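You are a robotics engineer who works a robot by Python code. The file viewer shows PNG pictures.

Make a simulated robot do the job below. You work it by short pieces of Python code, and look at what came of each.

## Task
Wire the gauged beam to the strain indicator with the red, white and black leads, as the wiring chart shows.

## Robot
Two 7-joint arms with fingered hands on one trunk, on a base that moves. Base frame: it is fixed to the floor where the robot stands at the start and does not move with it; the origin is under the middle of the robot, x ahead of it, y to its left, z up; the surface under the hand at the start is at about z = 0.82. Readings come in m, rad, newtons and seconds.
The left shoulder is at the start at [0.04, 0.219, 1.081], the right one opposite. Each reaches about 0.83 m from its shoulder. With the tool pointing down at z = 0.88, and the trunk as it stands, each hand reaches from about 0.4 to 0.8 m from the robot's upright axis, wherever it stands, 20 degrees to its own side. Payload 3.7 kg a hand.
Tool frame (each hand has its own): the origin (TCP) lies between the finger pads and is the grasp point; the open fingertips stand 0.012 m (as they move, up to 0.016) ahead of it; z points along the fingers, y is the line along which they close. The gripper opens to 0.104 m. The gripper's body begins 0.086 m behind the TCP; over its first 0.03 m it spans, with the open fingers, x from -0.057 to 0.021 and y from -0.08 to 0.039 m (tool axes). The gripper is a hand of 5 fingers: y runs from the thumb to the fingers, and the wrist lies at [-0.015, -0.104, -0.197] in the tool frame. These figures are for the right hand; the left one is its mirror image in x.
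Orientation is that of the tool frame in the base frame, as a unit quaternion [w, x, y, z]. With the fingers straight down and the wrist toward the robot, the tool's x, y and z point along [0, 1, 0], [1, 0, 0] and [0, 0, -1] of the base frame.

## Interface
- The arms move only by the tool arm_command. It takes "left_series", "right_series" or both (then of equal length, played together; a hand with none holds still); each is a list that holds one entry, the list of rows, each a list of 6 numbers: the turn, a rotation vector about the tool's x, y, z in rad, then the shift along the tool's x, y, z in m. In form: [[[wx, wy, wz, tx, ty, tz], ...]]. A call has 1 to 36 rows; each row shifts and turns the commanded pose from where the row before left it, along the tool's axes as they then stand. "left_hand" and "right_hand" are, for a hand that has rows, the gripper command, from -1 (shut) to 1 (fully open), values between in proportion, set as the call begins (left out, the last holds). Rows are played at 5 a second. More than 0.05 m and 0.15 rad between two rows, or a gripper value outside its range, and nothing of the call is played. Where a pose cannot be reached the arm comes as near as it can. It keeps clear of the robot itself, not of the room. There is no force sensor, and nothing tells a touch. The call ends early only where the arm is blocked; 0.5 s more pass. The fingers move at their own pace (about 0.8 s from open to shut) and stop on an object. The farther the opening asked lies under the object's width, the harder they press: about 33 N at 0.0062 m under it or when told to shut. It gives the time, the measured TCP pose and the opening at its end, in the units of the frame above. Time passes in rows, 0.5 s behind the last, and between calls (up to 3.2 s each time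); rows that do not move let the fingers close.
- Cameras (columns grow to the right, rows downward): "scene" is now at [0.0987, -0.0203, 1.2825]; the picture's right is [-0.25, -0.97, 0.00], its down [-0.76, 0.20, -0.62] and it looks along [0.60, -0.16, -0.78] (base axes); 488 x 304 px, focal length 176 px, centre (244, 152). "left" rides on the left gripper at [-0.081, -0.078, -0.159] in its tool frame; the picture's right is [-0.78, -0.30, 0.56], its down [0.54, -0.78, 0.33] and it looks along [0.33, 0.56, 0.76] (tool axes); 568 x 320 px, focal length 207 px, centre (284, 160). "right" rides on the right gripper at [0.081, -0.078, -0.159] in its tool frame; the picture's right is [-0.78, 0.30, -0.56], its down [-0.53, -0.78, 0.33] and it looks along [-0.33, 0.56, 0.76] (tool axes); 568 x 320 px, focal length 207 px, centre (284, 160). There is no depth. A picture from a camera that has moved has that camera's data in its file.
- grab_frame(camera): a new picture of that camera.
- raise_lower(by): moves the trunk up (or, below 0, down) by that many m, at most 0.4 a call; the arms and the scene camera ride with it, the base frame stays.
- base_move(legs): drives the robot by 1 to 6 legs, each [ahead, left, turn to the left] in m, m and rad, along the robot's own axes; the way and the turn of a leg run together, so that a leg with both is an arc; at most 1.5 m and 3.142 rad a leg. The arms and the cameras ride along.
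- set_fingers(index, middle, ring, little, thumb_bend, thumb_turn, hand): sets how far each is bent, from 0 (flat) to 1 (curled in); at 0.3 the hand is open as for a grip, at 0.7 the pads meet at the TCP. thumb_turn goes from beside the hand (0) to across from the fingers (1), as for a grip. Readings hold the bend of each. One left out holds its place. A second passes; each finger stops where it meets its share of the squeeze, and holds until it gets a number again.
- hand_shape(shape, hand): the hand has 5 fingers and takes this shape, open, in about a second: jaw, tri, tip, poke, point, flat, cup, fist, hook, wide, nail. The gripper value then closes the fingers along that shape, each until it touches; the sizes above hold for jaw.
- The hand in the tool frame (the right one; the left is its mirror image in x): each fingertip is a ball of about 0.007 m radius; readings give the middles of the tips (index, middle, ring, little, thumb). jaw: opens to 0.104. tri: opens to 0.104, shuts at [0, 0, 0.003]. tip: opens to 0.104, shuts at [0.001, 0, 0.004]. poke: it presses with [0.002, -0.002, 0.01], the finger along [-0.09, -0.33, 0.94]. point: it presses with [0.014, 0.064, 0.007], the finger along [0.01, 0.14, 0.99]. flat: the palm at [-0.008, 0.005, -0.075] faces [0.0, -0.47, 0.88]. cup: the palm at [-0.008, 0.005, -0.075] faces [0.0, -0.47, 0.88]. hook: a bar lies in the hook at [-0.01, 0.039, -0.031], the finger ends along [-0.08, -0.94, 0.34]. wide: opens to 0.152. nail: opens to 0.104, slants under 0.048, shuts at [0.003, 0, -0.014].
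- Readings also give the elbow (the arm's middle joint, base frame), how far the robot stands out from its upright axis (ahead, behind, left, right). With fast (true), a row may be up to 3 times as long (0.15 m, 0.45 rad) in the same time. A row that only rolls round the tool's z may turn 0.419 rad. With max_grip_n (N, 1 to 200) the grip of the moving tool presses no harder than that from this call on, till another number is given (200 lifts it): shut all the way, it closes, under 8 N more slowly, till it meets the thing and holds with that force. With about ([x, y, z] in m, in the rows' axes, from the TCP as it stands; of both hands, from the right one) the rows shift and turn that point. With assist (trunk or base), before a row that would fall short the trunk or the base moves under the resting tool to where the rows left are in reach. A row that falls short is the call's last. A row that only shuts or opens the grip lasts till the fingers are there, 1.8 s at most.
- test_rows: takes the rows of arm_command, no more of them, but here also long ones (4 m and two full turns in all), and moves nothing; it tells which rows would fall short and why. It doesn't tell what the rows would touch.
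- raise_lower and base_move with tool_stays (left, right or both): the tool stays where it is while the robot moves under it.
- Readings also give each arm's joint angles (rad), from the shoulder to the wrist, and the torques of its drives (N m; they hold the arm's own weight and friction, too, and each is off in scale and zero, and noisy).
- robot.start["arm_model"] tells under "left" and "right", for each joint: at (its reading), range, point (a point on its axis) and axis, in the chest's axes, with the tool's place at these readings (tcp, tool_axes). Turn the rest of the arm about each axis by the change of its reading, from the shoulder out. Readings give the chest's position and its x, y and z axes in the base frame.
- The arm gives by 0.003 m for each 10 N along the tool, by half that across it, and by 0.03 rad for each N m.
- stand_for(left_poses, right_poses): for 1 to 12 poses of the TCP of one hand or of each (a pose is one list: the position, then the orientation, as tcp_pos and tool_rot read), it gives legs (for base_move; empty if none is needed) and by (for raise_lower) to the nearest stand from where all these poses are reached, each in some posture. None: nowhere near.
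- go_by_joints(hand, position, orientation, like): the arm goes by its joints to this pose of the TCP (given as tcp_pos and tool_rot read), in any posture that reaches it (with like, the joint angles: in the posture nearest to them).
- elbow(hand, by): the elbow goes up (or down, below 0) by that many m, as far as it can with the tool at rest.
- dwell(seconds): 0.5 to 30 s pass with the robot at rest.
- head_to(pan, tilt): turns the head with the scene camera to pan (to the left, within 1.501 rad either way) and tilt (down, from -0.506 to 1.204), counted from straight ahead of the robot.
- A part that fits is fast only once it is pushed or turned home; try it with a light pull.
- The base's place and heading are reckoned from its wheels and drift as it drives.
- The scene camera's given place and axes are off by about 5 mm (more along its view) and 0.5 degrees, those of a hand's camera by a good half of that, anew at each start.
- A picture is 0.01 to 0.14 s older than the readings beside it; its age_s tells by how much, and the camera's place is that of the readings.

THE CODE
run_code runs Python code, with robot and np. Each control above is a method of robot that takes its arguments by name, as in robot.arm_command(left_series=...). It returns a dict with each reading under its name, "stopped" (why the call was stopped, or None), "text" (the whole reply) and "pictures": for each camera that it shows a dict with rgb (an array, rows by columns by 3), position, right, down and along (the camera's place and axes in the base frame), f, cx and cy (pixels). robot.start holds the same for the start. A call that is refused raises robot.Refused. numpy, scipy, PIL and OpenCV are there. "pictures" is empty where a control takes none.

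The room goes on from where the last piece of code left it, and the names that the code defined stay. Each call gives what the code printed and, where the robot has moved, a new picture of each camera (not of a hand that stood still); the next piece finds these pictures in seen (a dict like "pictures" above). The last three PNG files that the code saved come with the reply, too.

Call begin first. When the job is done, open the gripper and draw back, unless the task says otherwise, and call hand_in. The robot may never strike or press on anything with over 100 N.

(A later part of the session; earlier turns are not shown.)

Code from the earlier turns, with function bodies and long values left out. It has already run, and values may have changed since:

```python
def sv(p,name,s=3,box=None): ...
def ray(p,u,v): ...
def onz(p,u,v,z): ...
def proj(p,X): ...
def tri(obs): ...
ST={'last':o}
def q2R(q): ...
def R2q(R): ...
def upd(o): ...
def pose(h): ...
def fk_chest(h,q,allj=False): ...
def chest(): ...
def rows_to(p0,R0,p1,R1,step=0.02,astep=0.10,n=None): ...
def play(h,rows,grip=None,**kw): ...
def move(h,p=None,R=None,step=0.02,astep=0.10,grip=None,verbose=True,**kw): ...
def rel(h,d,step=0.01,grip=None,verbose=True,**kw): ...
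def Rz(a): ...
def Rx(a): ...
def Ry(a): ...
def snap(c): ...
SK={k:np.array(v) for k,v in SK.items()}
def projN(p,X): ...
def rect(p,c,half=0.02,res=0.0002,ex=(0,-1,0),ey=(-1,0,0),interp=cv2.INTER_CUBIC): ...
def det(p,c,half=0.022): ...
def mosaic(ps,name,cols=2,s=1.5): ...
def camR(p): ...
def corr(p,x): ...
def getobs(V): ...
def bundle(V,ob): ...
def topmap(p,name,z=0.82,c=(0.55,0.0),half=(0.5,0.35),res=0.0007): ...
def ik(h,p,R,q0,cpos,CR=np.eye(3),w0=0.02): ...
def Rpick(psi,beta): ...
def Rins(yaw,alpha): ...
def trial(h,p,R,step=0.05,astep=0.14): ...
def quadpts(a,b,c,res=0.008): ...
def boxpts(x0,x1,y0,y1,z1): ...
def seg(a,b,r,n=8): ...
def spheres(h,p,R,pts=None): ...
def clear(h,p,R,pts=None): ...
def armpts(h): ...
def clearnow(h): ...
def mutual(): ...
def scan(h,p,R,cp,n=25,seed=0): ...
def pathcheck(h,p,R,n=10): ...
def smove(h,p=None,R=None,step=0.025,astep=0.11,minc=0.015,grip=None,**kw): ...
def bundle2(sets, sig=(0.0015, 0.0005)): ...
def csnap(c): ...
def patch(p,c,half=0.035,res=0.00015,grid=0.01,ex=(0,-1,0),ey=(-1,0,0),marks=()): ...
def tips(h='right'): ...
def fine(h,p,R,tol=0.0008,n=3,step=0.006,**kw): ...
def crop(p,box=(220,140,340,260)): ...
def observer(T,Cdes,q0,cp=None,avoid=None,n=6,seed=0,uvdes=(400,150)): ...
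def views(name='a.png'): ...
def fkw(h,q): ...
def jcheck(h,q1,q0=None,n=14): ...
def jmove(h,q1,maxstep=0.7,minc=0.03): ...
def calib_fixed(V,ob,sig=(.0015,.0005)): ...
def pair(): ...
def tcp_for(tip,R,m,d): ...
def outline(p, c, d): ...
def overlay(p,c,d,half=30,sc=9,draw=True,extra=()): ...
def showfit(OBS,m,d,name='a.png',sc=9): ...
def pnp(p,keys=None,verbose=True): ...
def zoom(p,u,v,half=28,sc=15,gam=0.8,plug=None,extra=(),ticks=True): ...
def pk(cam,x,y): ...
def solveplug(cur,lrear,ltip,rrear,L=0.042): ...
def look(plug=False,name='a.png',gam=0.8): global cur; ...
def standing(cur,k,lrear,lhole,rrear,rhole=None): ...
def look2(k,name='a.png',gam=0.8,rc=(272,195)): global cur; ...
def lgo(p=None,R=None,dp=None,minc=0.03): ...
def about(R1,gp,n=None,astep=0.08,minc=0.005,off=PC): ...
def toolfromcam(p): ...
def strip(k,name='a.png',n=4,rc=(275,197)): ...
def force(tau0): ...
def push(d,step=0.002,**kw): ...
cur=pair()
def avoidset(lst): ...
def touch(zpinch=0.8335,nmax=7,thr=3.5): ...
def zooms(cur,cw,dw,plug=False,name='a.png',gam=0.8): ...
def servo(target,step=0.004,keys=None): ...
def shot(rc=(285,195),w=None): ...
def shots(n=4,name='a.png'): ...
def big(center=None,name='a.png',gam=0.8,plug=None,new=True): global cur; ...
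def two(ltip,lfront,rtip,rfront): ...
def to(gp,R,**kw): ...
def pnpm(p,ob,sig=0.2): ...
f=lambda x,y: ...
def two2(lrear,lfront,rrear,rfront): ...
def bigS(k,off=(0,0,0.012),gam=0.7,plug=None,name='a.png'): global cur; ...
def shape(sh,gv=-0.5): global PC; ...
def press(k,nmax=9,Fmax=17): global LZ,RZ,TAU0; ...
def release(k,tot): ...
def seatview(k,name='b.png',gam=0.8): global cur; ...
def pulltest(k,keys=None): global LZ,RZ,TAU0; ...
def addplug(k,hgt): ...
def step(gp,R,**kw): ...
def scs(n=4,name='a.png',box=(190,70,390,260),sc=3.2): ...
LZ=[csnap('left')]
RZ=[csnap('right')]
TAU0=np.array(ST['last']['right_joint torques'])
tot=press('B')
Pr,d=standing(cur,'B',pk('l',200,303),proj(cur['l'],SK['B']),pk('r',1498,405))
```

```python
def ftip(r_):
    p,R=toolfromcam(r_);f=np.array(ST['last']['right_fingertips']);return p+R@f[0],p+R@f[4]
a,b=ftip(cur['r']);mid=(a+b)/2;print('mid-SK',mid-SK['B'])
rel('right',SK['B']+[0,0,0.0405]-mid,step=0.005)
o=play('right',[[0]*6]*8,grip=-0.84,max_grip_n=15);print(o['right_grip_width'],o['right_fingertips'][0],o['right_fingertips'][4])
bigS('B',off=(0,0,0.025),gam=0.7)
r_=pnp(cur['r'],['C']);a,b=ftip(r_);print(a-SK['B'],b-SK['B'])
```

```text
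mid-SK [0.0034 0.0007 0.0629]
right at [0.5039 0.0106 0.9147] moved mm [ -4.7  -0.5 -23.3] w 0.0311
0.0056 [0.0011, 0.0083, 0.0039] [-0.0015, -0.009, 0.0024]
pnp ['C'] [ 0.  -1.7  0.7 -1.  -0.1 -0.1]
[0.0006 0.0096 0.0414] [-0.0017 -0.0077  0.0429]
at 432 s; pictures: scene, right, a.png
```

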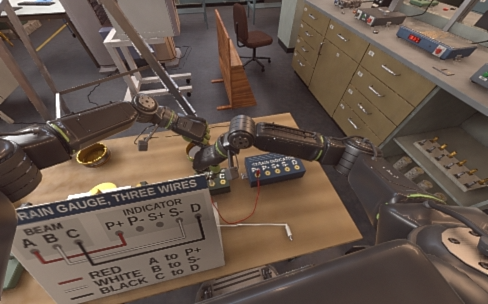

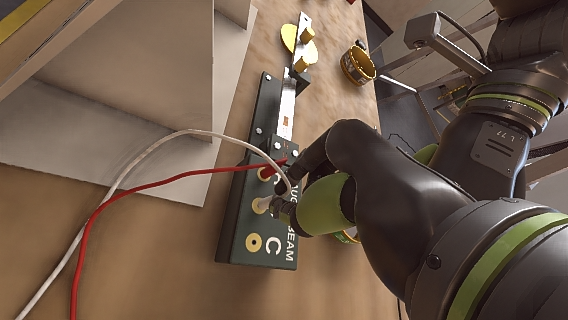

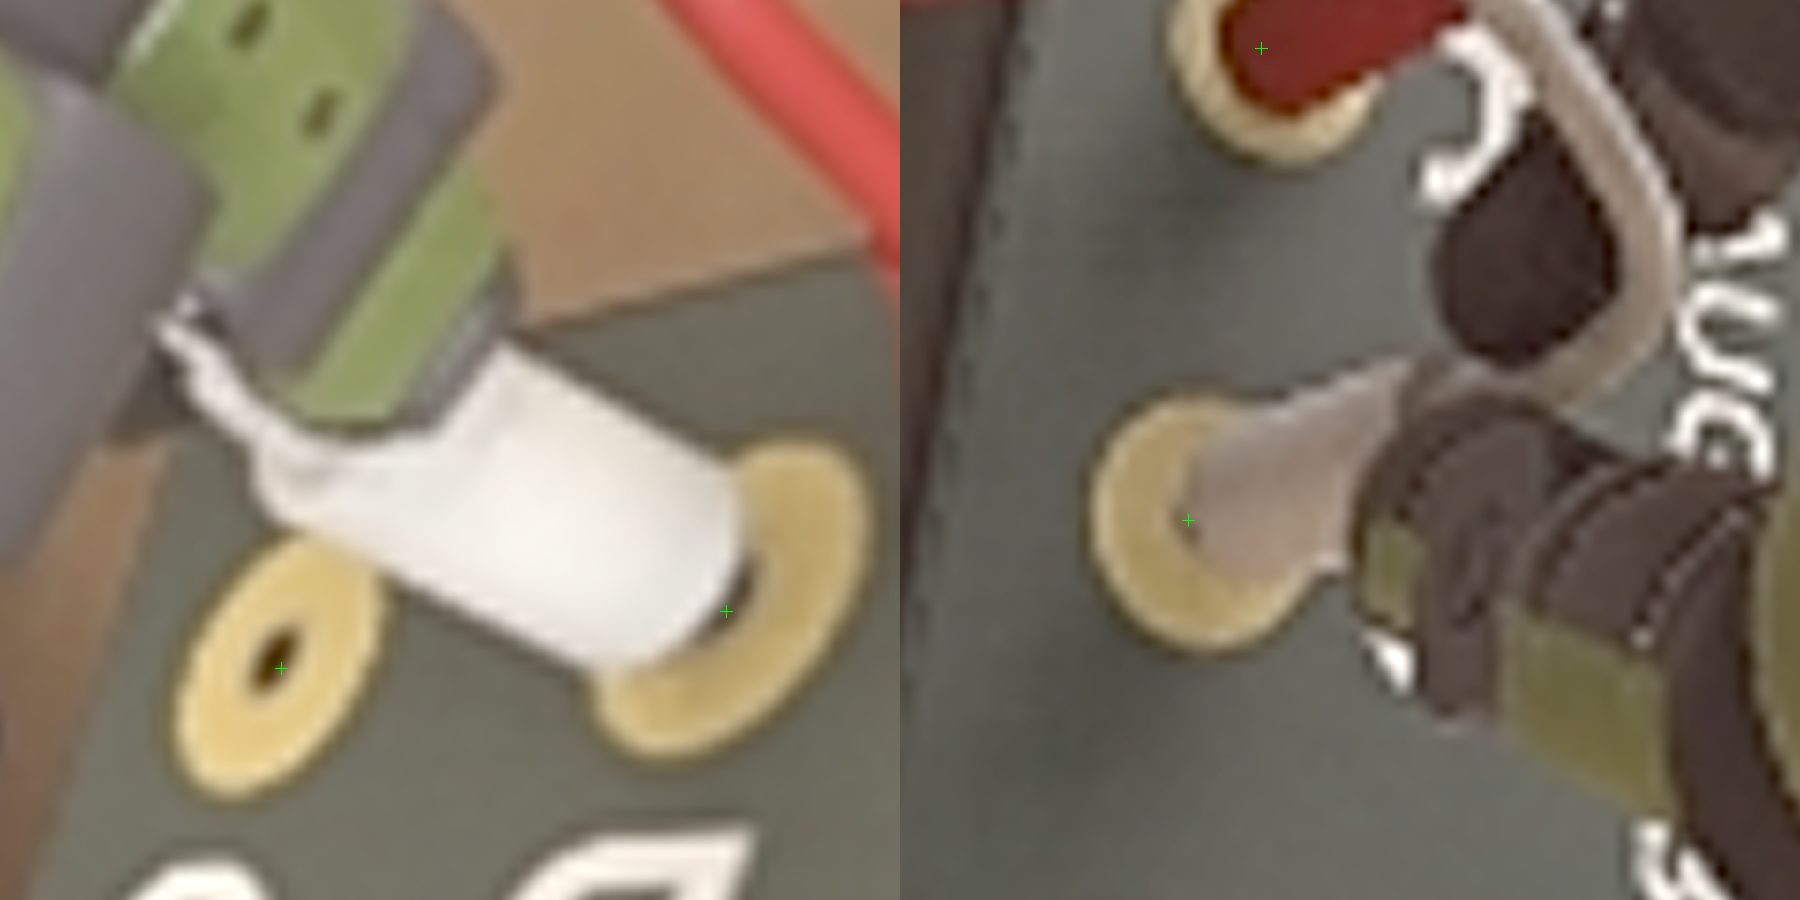

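```python
def press2(k,nmax=9,Fmax=17):
    global TAU0,LZ,RZ
    p,R=pose('right');LZ=[csnap('left')];RZ=[csnap('right')]
    TAU0=np.array(ST['last']['right_joint torques']);tot=np.zeros(3);F=np.zeros(3)
    for i in range(nmax):
        d=np.array([0,0,-0.003])-(R[:,1]*0.0007 if F[2]<-6 else 0);tot+=d
        push(d,verbose=False);F=force(TAU0);ft=ST['last']['right_fingertips']
        if F[2]<-Fmax or abs(ft[0][0])>0.005 or abs(ft[4][0])>0.005: break
    return tot
tot=press2('B');strip('B',n=4,rc=(272,200))
```

```text
t 433.3 F [ 0.3  0.6 -1.3] [0.0009, 0.0086, 0.0037] [-0.0003, -0.0104, 0.0027]
   t 434.0 F [ 0.5  0.5 -3.4] [0.0009, 0.0086, 0.0037] [-0.0003, -0.0104, 0.0027]
   t 434.6 F [ 0.9  1.5 -7.6] [0.0009, 0.0086, 0.0037] [-0.0003, -0.0104, 0.0027]
   t 435.2 F [ 1.6  1.4 -8.9] [0.0009, 0.0086, 0.0037] [-0.0003, -0.0104, 0.0027]
   t 435.9 F [ 1.4  1.  -8. ] [0.0019, 0.0105, 0.0044] [-0.0003, -0.0104, 0.0027]
   t 436.6 F [ 1.6 -1.  -2. ] [0.0008, 0.0124, 0.004] [0.0012, -0.011, 0.0027]
   t 437.3 F [ 1.7 -0.8 -3.6] [0.0008, 0.0124, 0.004] [0.0012, -0.011, 0.0027]
   t 437.9 F [ 2.4  0.7 -3. ] [0.0008, 0.0124, 0.004] [0.0012, -0.011, 0.0027]
   t 438.7 F [ 1.7 -0.4 -1.9] [0.0008, 0.0124, 0.004] [0.0012, -0.011, 0.0027]
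at 439 s; pictures: scene, right, a.png
```

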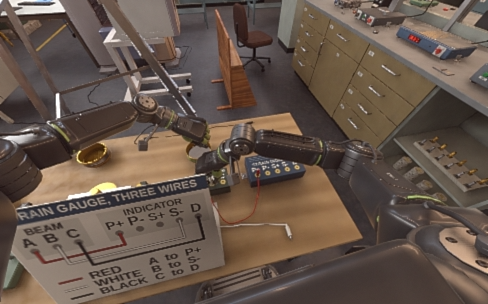

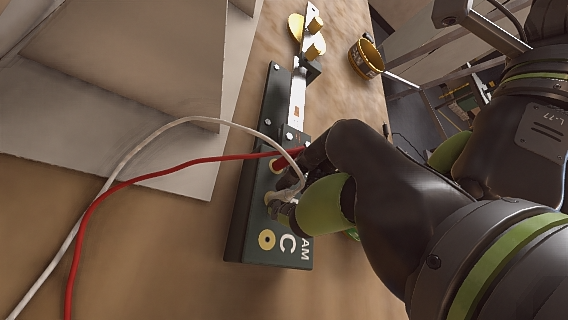

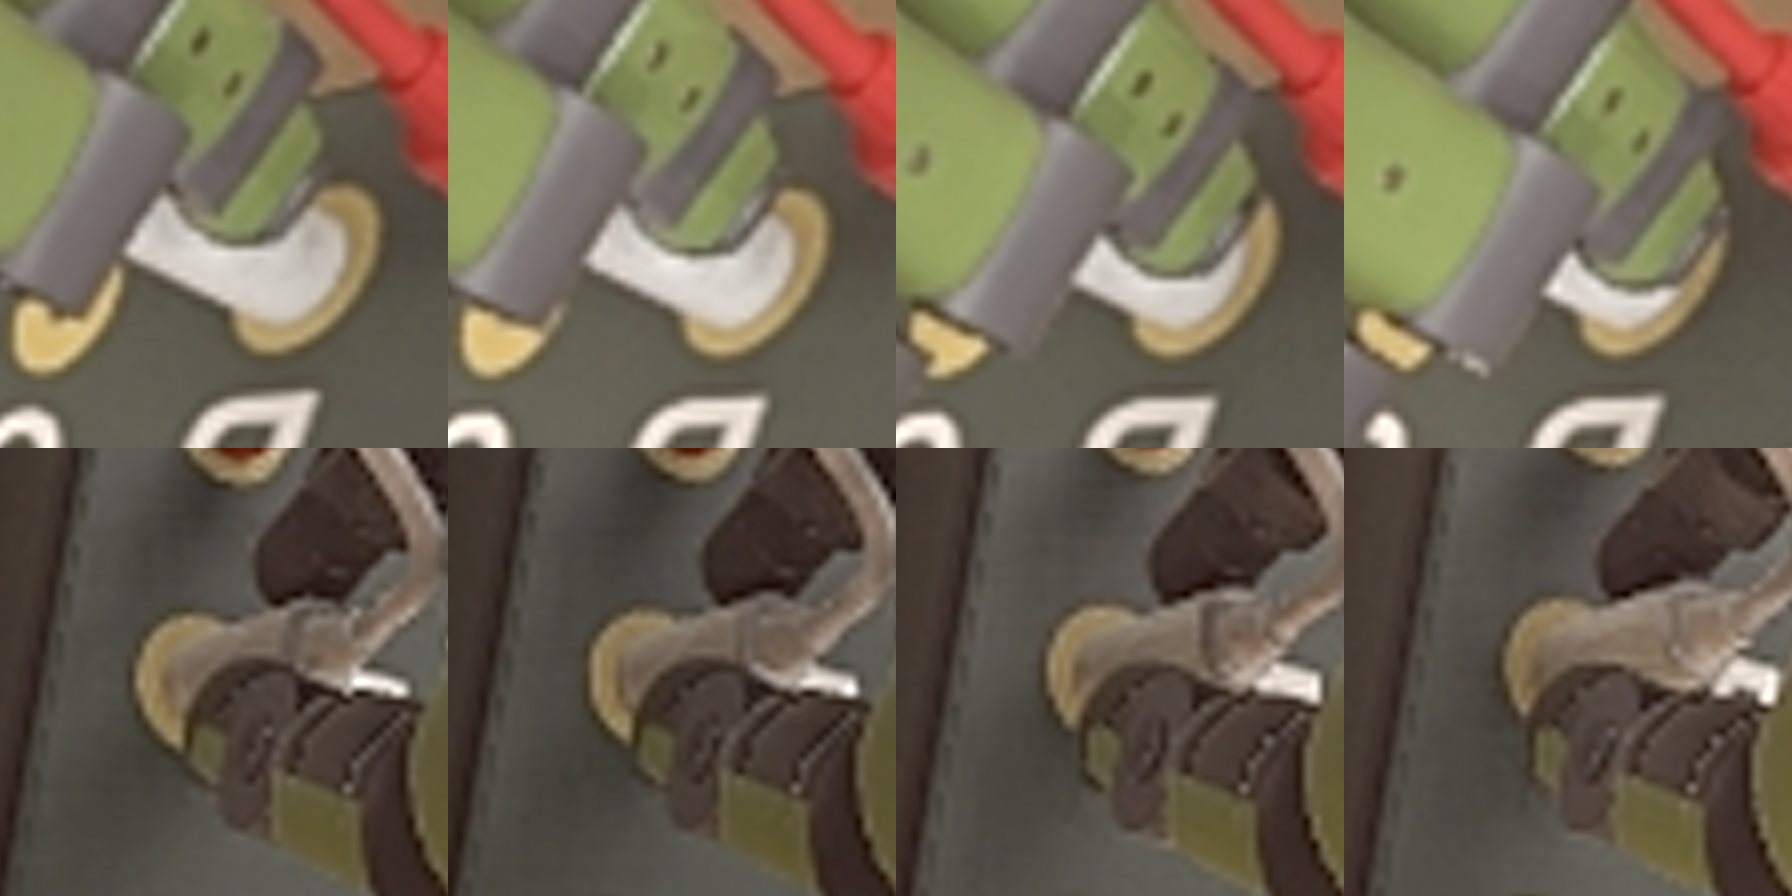

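```python
play('right',[[0]*6]*4,grip=-0.55)
rel('right',[-tot[0],-tot[1],0.04],step=0.007)
seatview('B',name='a.png')
```

```text
right at [0.5028 0.0115 0.9286] moved mm [-0.5  3.8 41.1] w 0.021
pnp: no sockets
pnp ['C'] [-2.  -1.1  0.1 -0.5  0.9 -0.5]
at 442 s; pictures: scene, right, a.png
```

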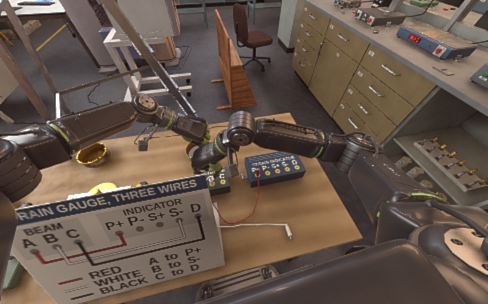

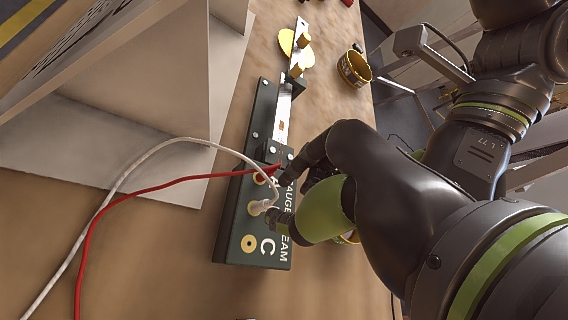

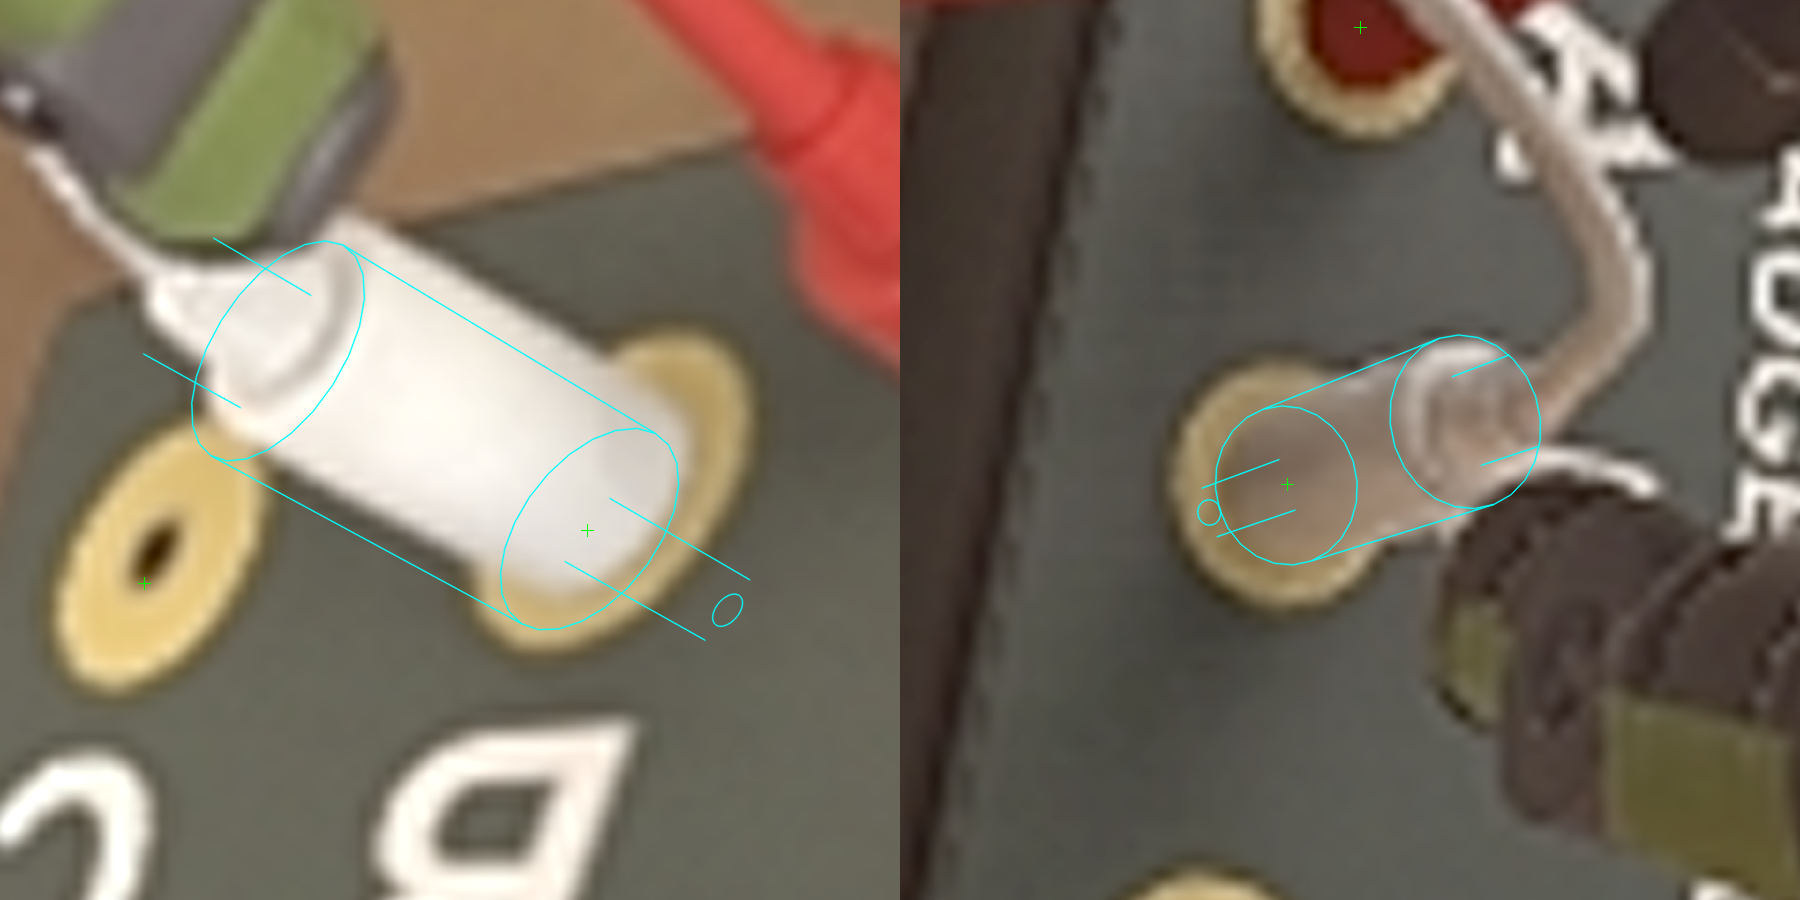

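```python
cur['l']=pnpm(cur['l'],[('B',pk('l',609,490)),('C',pk('l',156,553))])
Pr,d=standing(cur,'B',pk('l',283,316),proj(cur['l'],SK['B']),pk('r',1475,418))
a,b=ftip(cur['r']);mid=(a+b)/2;print('mid-SK',mid-SK['B'])
rel('right',SK['B']+[0,0.0005,0.035]-mid,step=0.005)
o=play('right',[[0]*6]*6,grip=-0.86,max_grip_n=15);print(o['right_grip_width'],o['right_fingertips'][0],o['right_fingertips'][4])
rel('right',[0,0,-0.002],verbose=False)
o=play('right',[[0]*6]*6,grip=-0.95,max_grip_n=15);print(o['right_grip_width'],o['right_fingertips'][0],o['right_fingertips'][4])
bigS('B',off=(0,0,0.02),gam=0.7)
r_=pnp(cur['r'],['C']);a,b=ftip(r_);print(a-SK['B'],b-SK['B'])
```

```text
pnpm [-1.  -0.5  0.7 -0.4  1.3  1.4] [-0.15  0.16  0.16 -0.13]
rear [0.5048 0.0092 0.8988] [array([ 0.1, -0.2]), array([0.1, 0.1])] len above panel 0.02863487991839748 dir [-0.0147 -0.0028 -0.9999] tilt 0.8561276915442513
mid-SK [-0.0014  0.0016  0.0546]
right at [0.5043 0.0094 0.9089] moved mm [  1.5  -2.1 -19.7] w 0.021
0.0063 [0.0008, 0.0109, 0.0032] [0.0001, -0.0119, 0.0029]
0.0034 [0.0026, -0.0009, 0.0012] [-0.0035, -0.0061, 0.0028]
pnp ['C'] [-1.4 -1.6  0.5 -0.9  0.7 -0.4]
[-0.006  -0.      0.0349] [-0.0016 -0.0067  0.0333]
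at 447 s; pictures: scene, right, a.png
```

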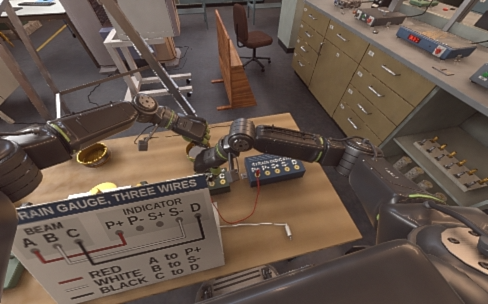

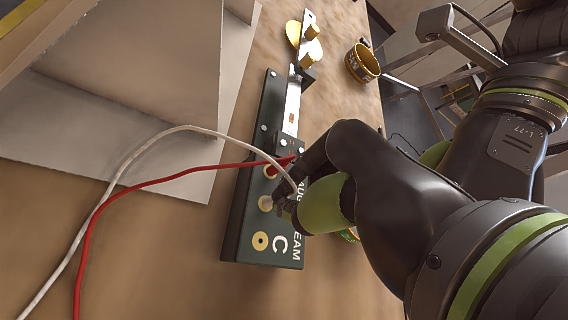

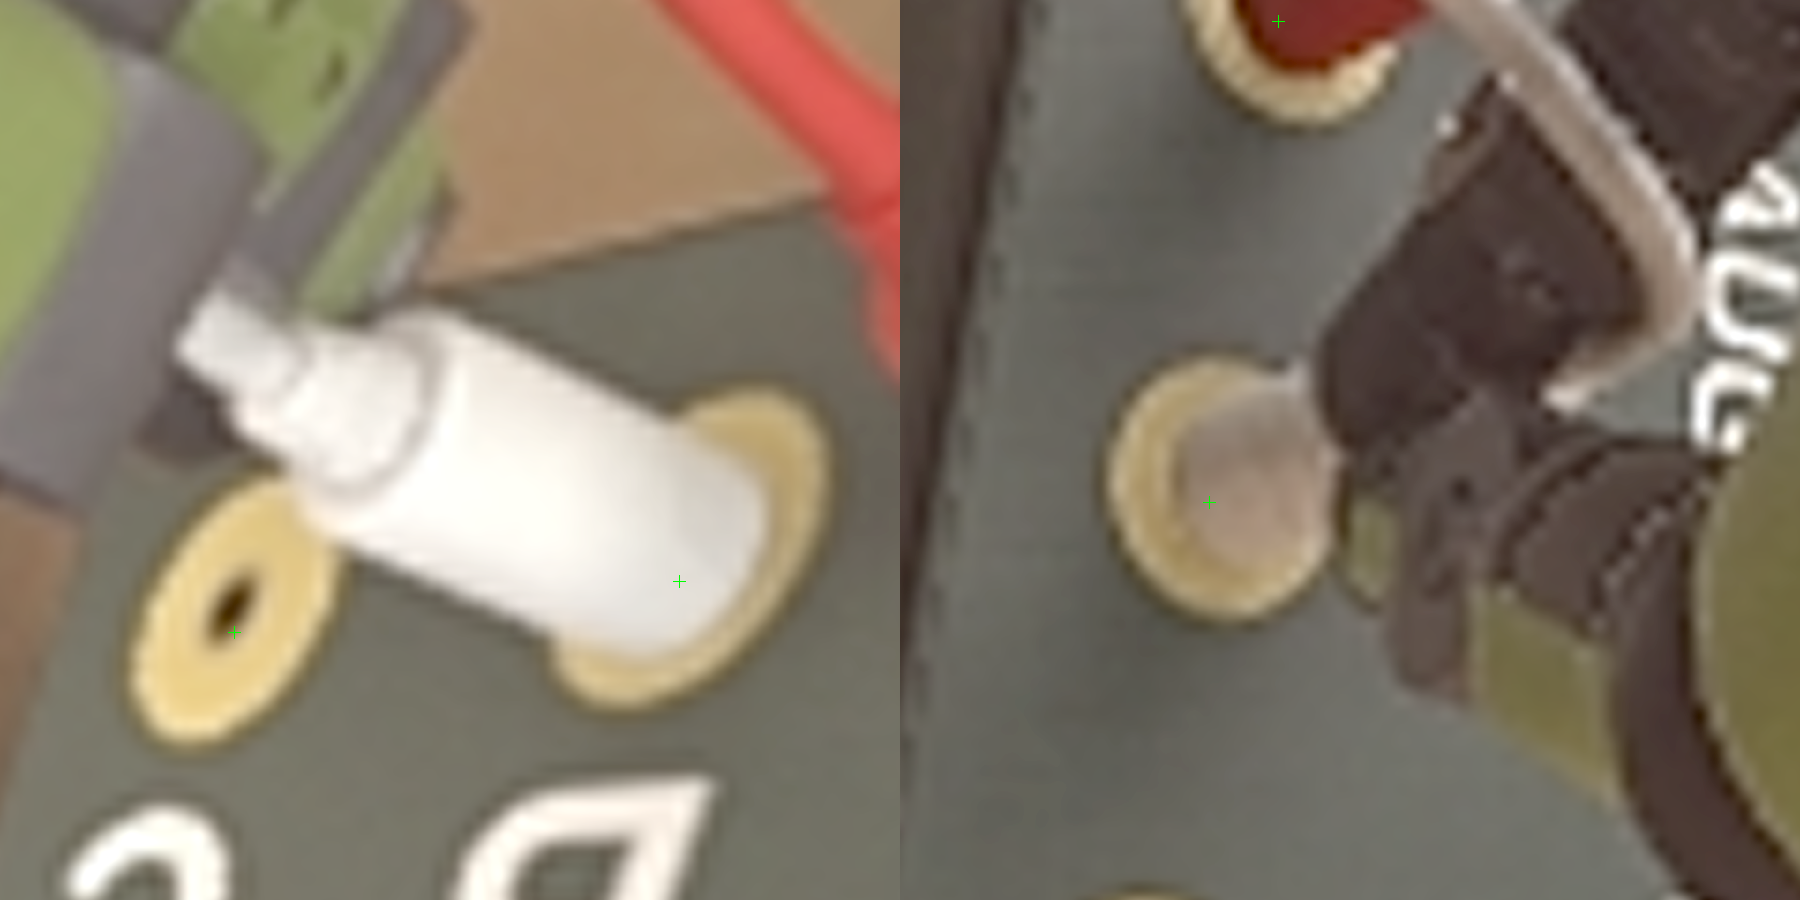

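```python
play('right',[[0]*6]*4,grip=-0.55)
rel('right',[0,0,0.03],step=0.007)
seatview('B',name='a.png')
```

```text
right at [0.5041 0.0094 0.9371] moved mm [ 0.1 -0.6 30.9] w 0.024
pnp: no sockets
pnp ['C'] [ 0.1 -0.7  0.3 -0.4 -0.1 -0. ]
at 450 s; pictures: scene, right, a.png
```

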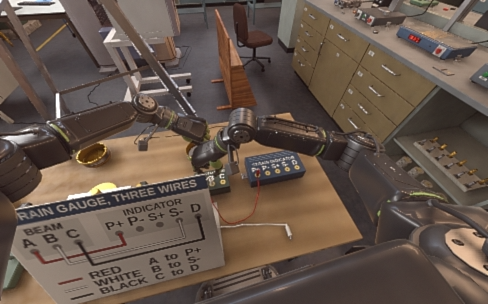

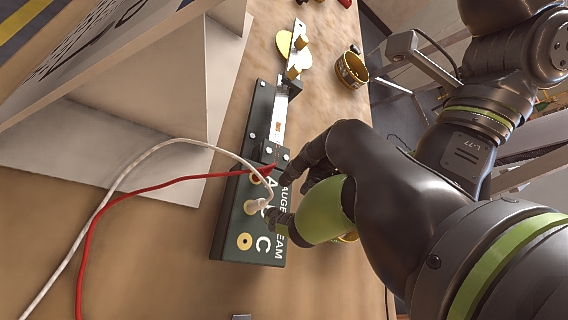

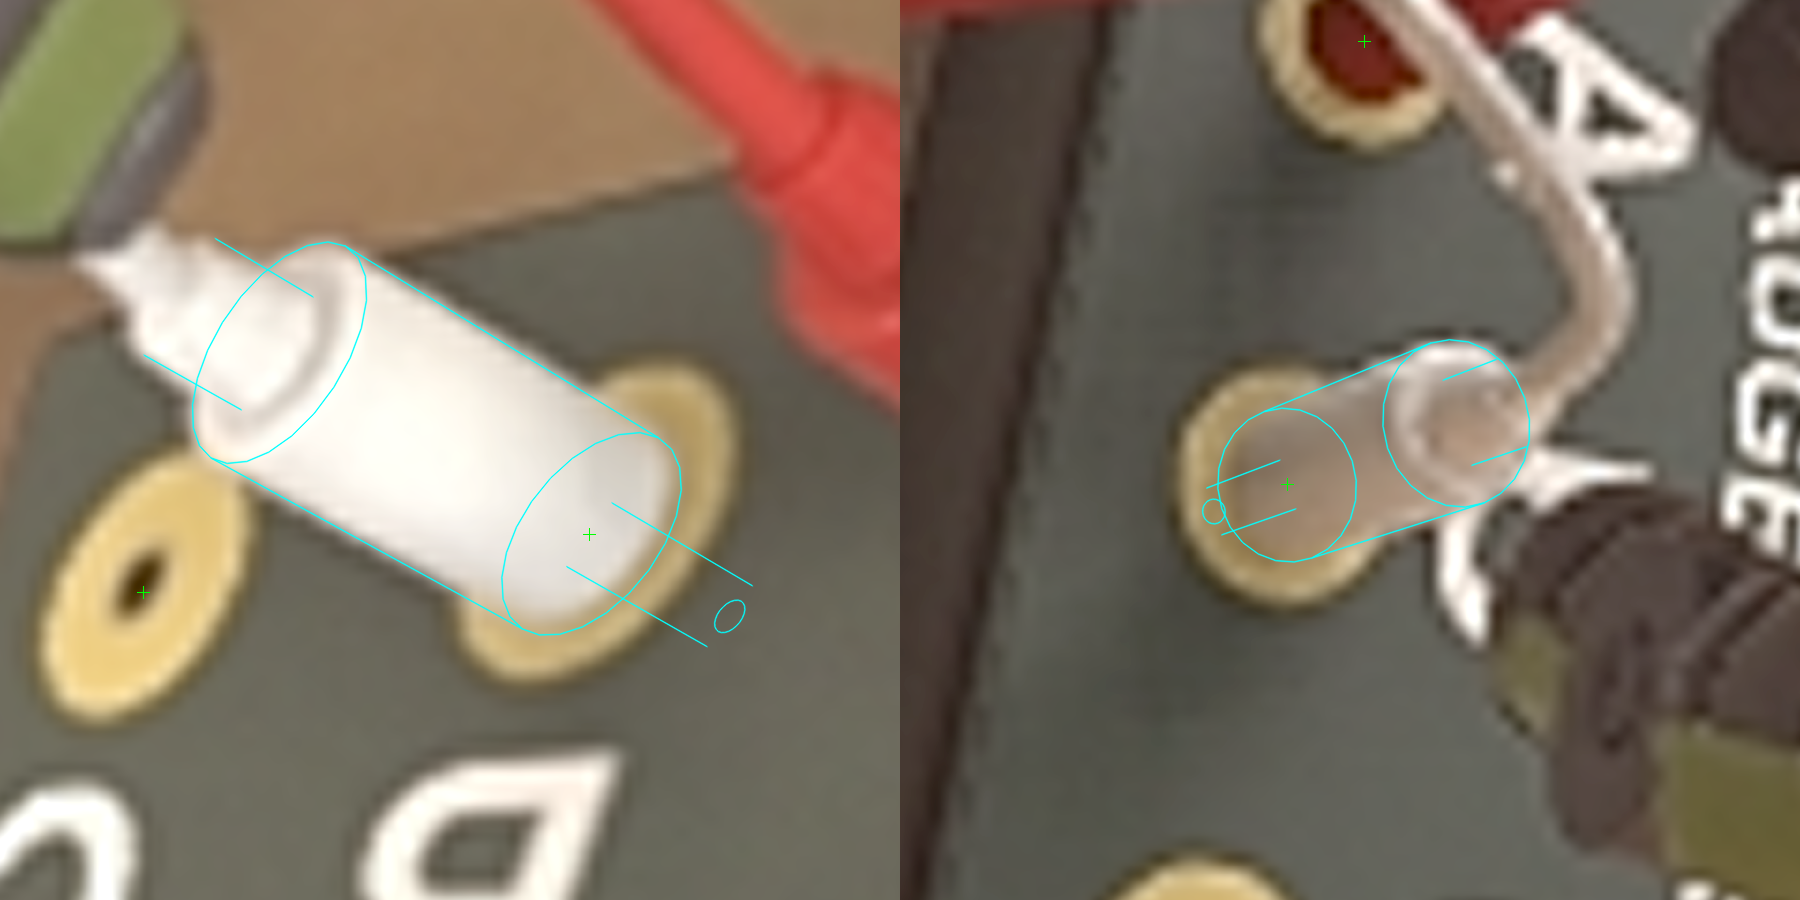

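```python
cur['l']=pnpm(cur['l'],[('B',pk('l',594,521)),('C',pk('l',141,584))])
ims=[]
for cam in 'lr':
    for k in 'AB':
        ims.append(zoom(cur[cam],*proj(cur[cam],SK[k]+[0,0,0.012]),half=30 if cam=='l' else 20,sc=12 if cam=='l' else 18,gam=1.0,plug=(SK[k]+[0,0,.014],np.array([0,0,-1.])),extra=SK.values())[0])
mosaic(ims,'a.png',2,1)
```

```text
pnpm [-0.   0.2  0.6  0.1  0.3  0.8] [-0.16  0.12  0.19 -0.13]
at 450 s; pictures: a.png
```

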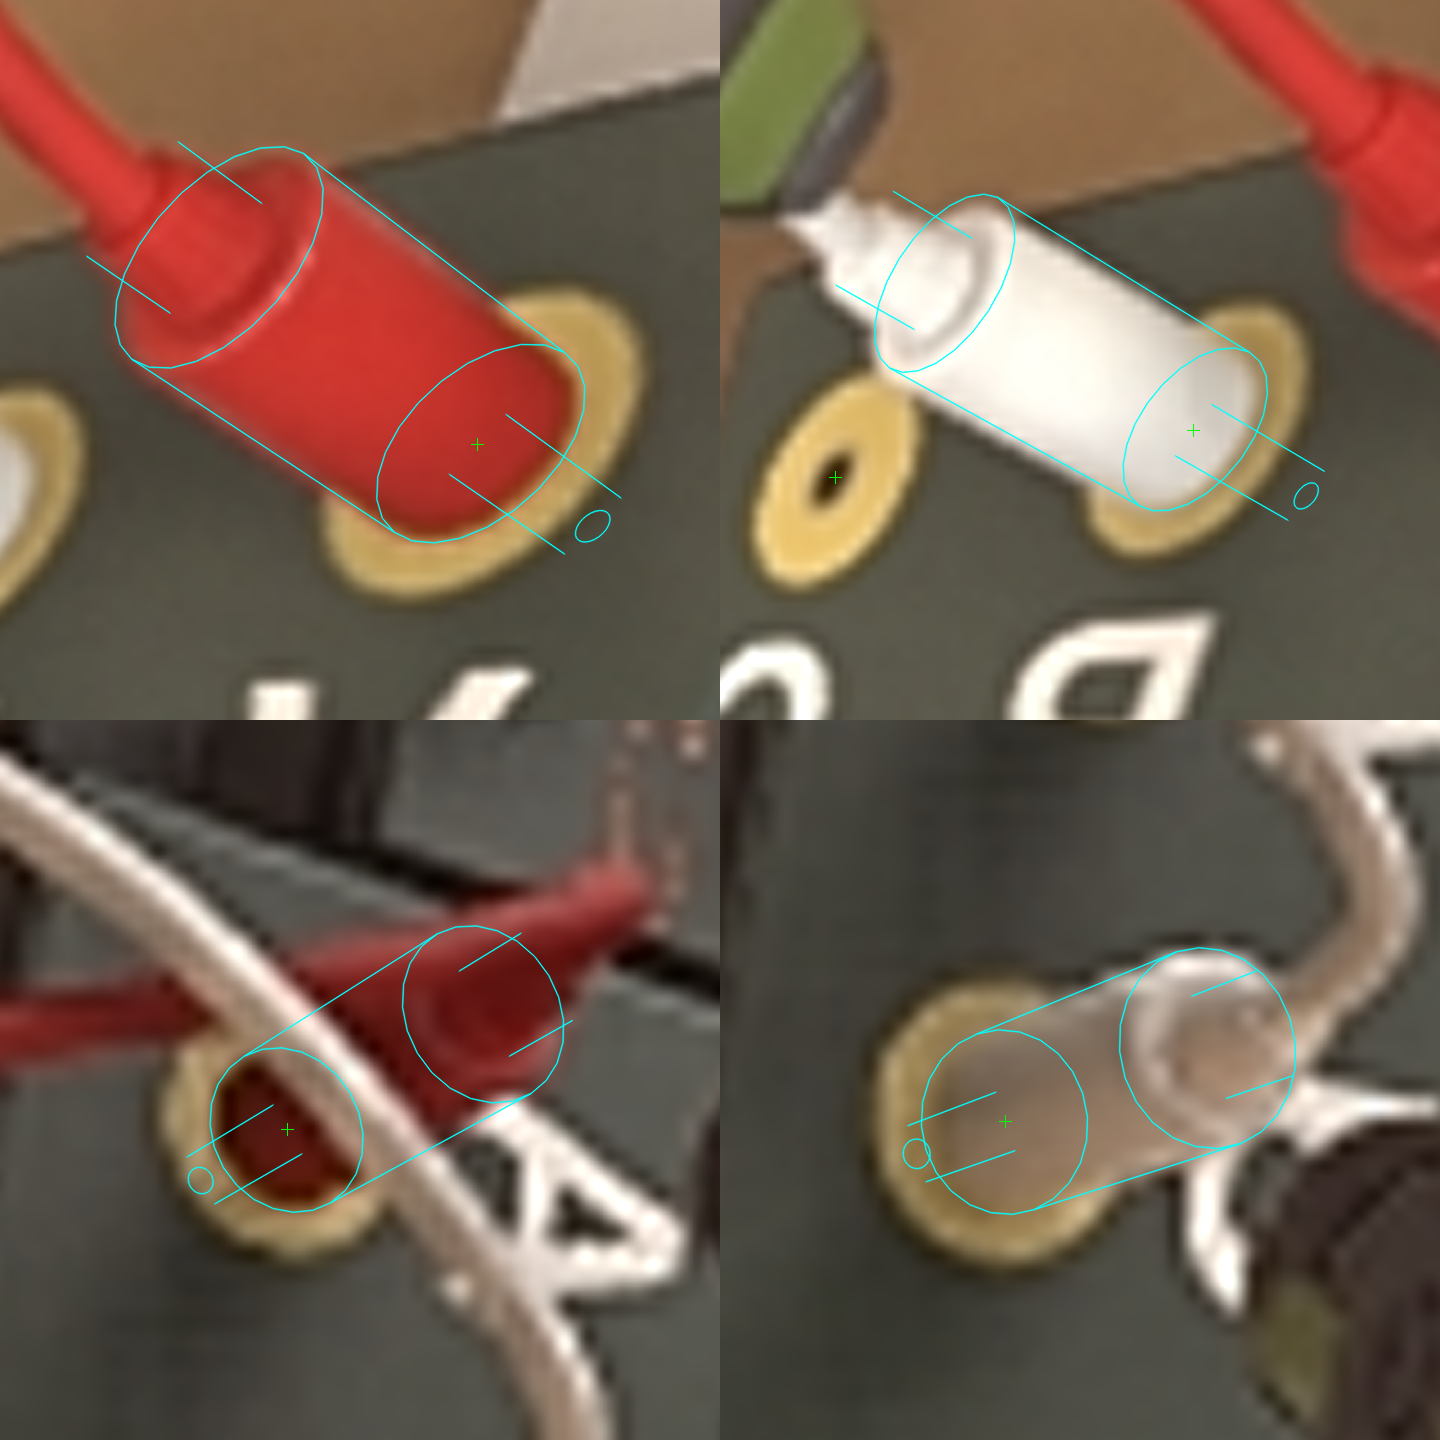

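```python
def centre(k,h,keys=None,dy=0.0,step=0.005):
    r_=pnp(csnap('right'),keys,verbose=False);a,b=ftip(r_);R=pose('right')[1]
    rel('right',SK[k]+[0,0,h]+R[:,1]*dy-(a+b)/2,step=step,verbose=False)
    r_=pnp(csnap('right'),keys,verbose=False);a,b=ftip(r_);print('tips-SK',np.round((a-SK[k])*1000,1),np.round((b-SK[k])*1000,1),'mid',np.round(((a+b)/2-SK[k])*1000,1));return (a+b)/2-SK[k]
m=centre('B',0.036,['C'])
if np.linalg.norm(m[:2])>0.0008: m=centre('B',0.036,['C'])
o=play('right',[[0]*6]*6,grip=-0.885,max_grip_n=15);print(o['right_grip_width'],o['right_fingertips'][0],o['right_fingertips'][4])
def press3(k,nmax=9,Fmax=15,dz=0.002):
    global TAU0,LZ,RZ
    p,R=pose('right');LZ=[csnap('left')];RZ=[csnap('right')]
    TAU0=np.array(ST['last']['right_joint torques']);tot=np.zeros(3);F=np.zeros(3);Fm=0
    for i in range(nmax):
        d=np.array([0,0,-dz])-(R[:,1]*0.0004 if F[2]<-6 else 0);tot+=d
        push(d,verbose=False);F=force(TAU0);ft=ST['last']['right_fingertips'];Fm=max(Fm,-F[2])
        if F[2]<-Fmax or abs(ft[0][0])>0.005 or abs(ft[4][0])>0.005 or (Fm>6 and -F[2]<Fm-4) or ft[0][1]-ft[4][1]>0.0232: break
    return tot
ft=o['right_fingertips']
if ft[0][1]-ft[4][1]>0.014: tot=press3('B')
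strip('B',n=4,rc=(272,200))
```

```text
tips-SK [ 7.2 19.8 34.3] [ -3.8 -17.7  35.1] mid [ 1.7  1.1 34.7]
tips-SK [ 4.7 18.7 35.8] [ -6.3 -18.9  36.5] mid [-0.8 -0.1 36.2]
0.0034 [0.0011, 0.008, 0.0033] [0.0008, -0.009, 0.0032]
   t 455.2 F [ 1.2  1.4 -1.7] [0.0011, 0.008, 0.0033] [0.0008, -0.009, 0.0032]
   t 455.8 F [ 0.8  0.8 -1.7] [0.0011, 0.008, 0.0033] [0.0008, -0.009, 0.0032]
   t 456.3 F [ 1.2  0.9 -3.3] [0.0011, 0.008, 0.0033] [0.0008, -0.009, 0.0032]
   t 457.1 F [ 0.8  0.5 -5.9] [0.0011, 0.008, 0.0033] [0.0008, -0.009, 0.0032]
   t 457.7 F [ 1.5  1.3 -9.7] [0.0011, 0.008, 0.0033] [0.0008, -0.009, 0.0032]
   t 458.1 F [  2.4   1.7 -11.7] [0.0011, 0.008, 0.0033] [0.0008, -0.009, 0.0032]
   t 458.7 F [  2.4   1.  -13.5] [0.0011, 0.008, 0.0033] [0.0008, -0.009, 0.0032]
   t 459.3 F [  2.7   0.4 -14.4] [0.0011, 0.008, 0.0033] [0.0008, -0.009, 0.0032]
   t 460.0 F [  3.8   1.1 -20.2] [0.0011, 0.008, 0.0033] [0.0, -0.0103, 0.0032]
at 460 s; pictures: scene, right, a.png
```

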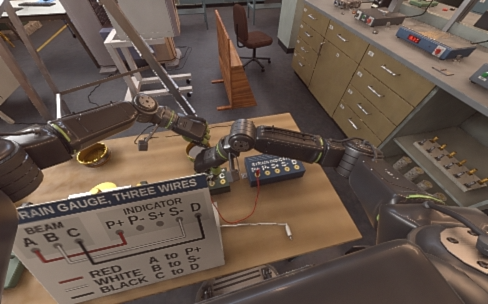

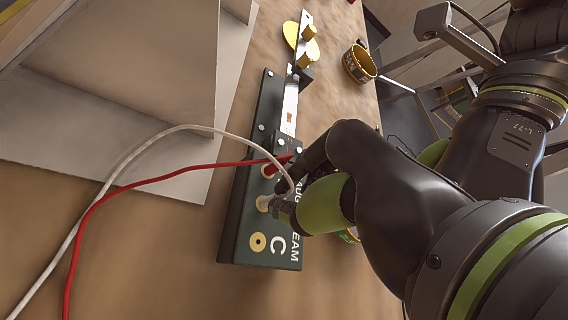

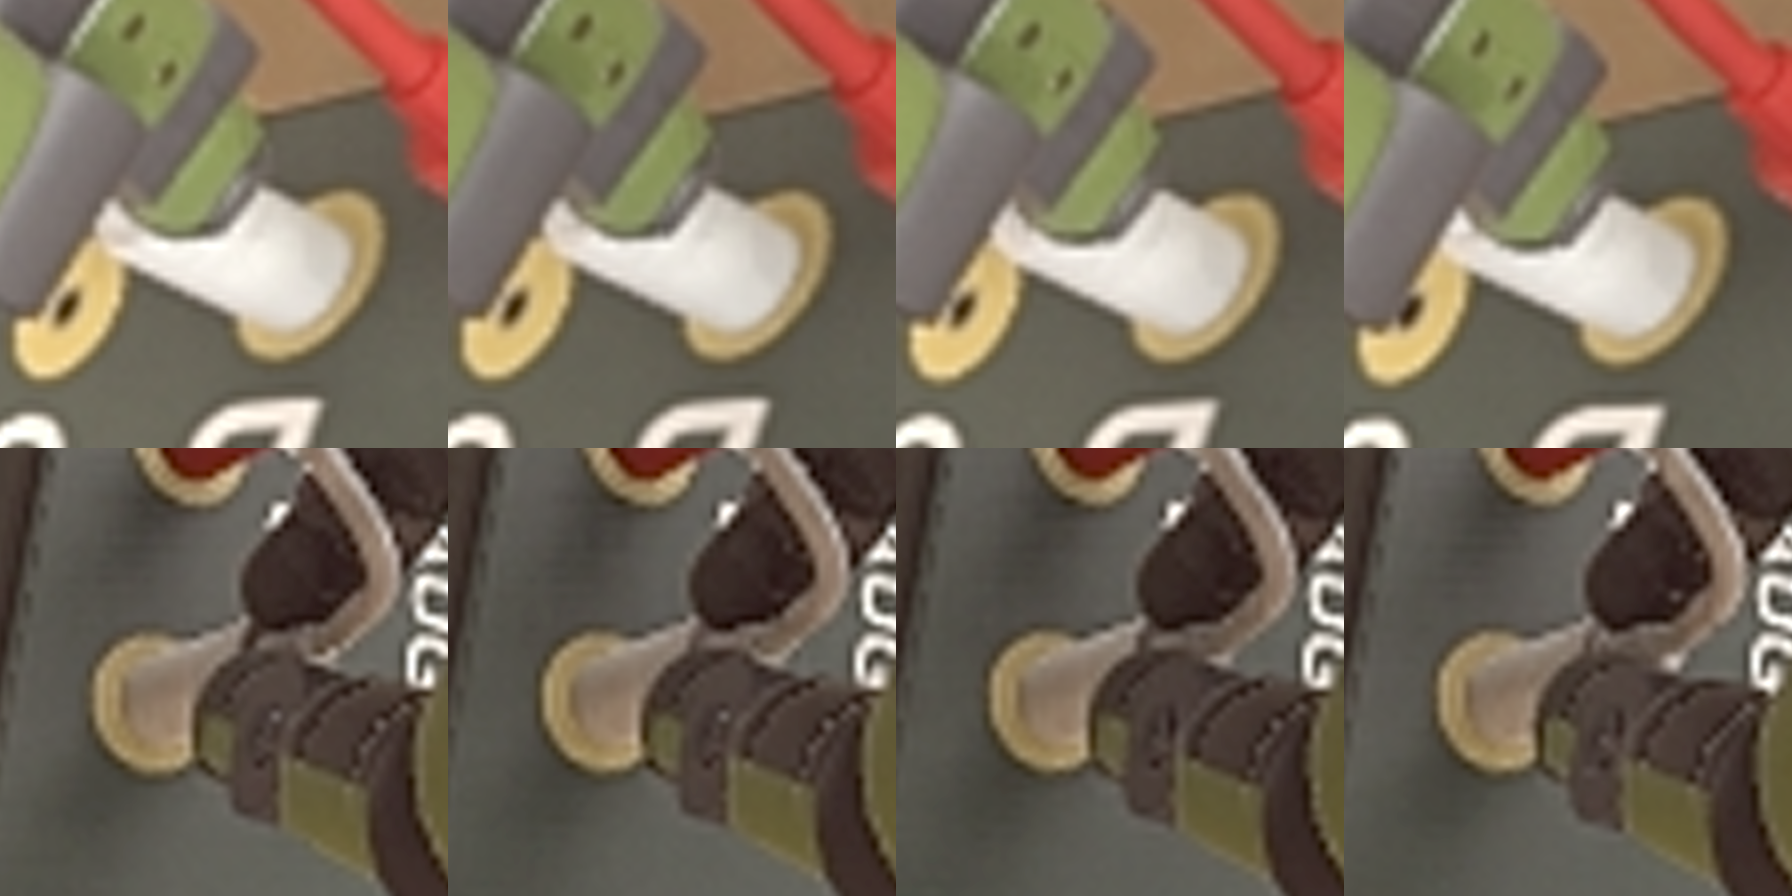

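```python
rel('right',[-tot[0],-tot[1],0.014],step=0.004,verbose=False)
play('right',[[0]*6]*3,grip=-0.55)
def pulltest2(k,keys=None,h=0.022):
    global LZ,RZ,TAU0
    m=centre(k,h,keys)
    if np.linalg.norm(m[:2])>0.0008: m=centre(k,h,keys)
    o=play('right',[[0]*6]*12,grip=-1,max_grip_n=4);TAU0=np.array(o['right_joint torques'])
    print(o['right_fingertips'][0],o['right_fingertips'][4])
    LZ=[csnap('left')];RZ=[csnap('right')]
    push([0,0,0.002],verbose=False);push([0,0,0.002],verbose=False)
    rel('right',[0,0,-0.004],step=0.004,verbose=False);play('right',[[0]*6]*3,grip=-0.55)
    rel('right',[0,0,0.03],step=0.006,verbose=False);LZ.append(csnap('left'));RZ.append(csnap('right'));strip(k,name='b.png')
pulltest2('B',['C'])
seatview('B',name='a.png')
```

```text
tips-SK [ 4.8 16.7 19.5] [ -5.8 -18.   21. ] mid [-0.5 -0.7 20.3]
tips-SK [ 6.  17.5 23.1] [ -4.7 -17.3  24.6] mid [ 0.6  0.1 23.8]
[0.001, 0.011, 0.0048] [-0.0003, -0.0115, 0.0022]
   t 468.1 F [-0.4 -0.7  4.1] [0.001, 0.011, 0.0048] [-0.0003, -0.0115, 0.0022]
   t 468.8 F [-0.7 -0.7  6.4] [0.001, 0.011, 0.0048] [-0.0003, -0.0115, 0.0022]
pnp ['C'] [-1.5 -0.7  0.2 -0.3  0.6  0.4]
pnp ['C'] [-0.7 -0.6  0.1 -0.3  0.3 -0.2]
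at 473 s; pictures: scene, right, b.png, a.png
```

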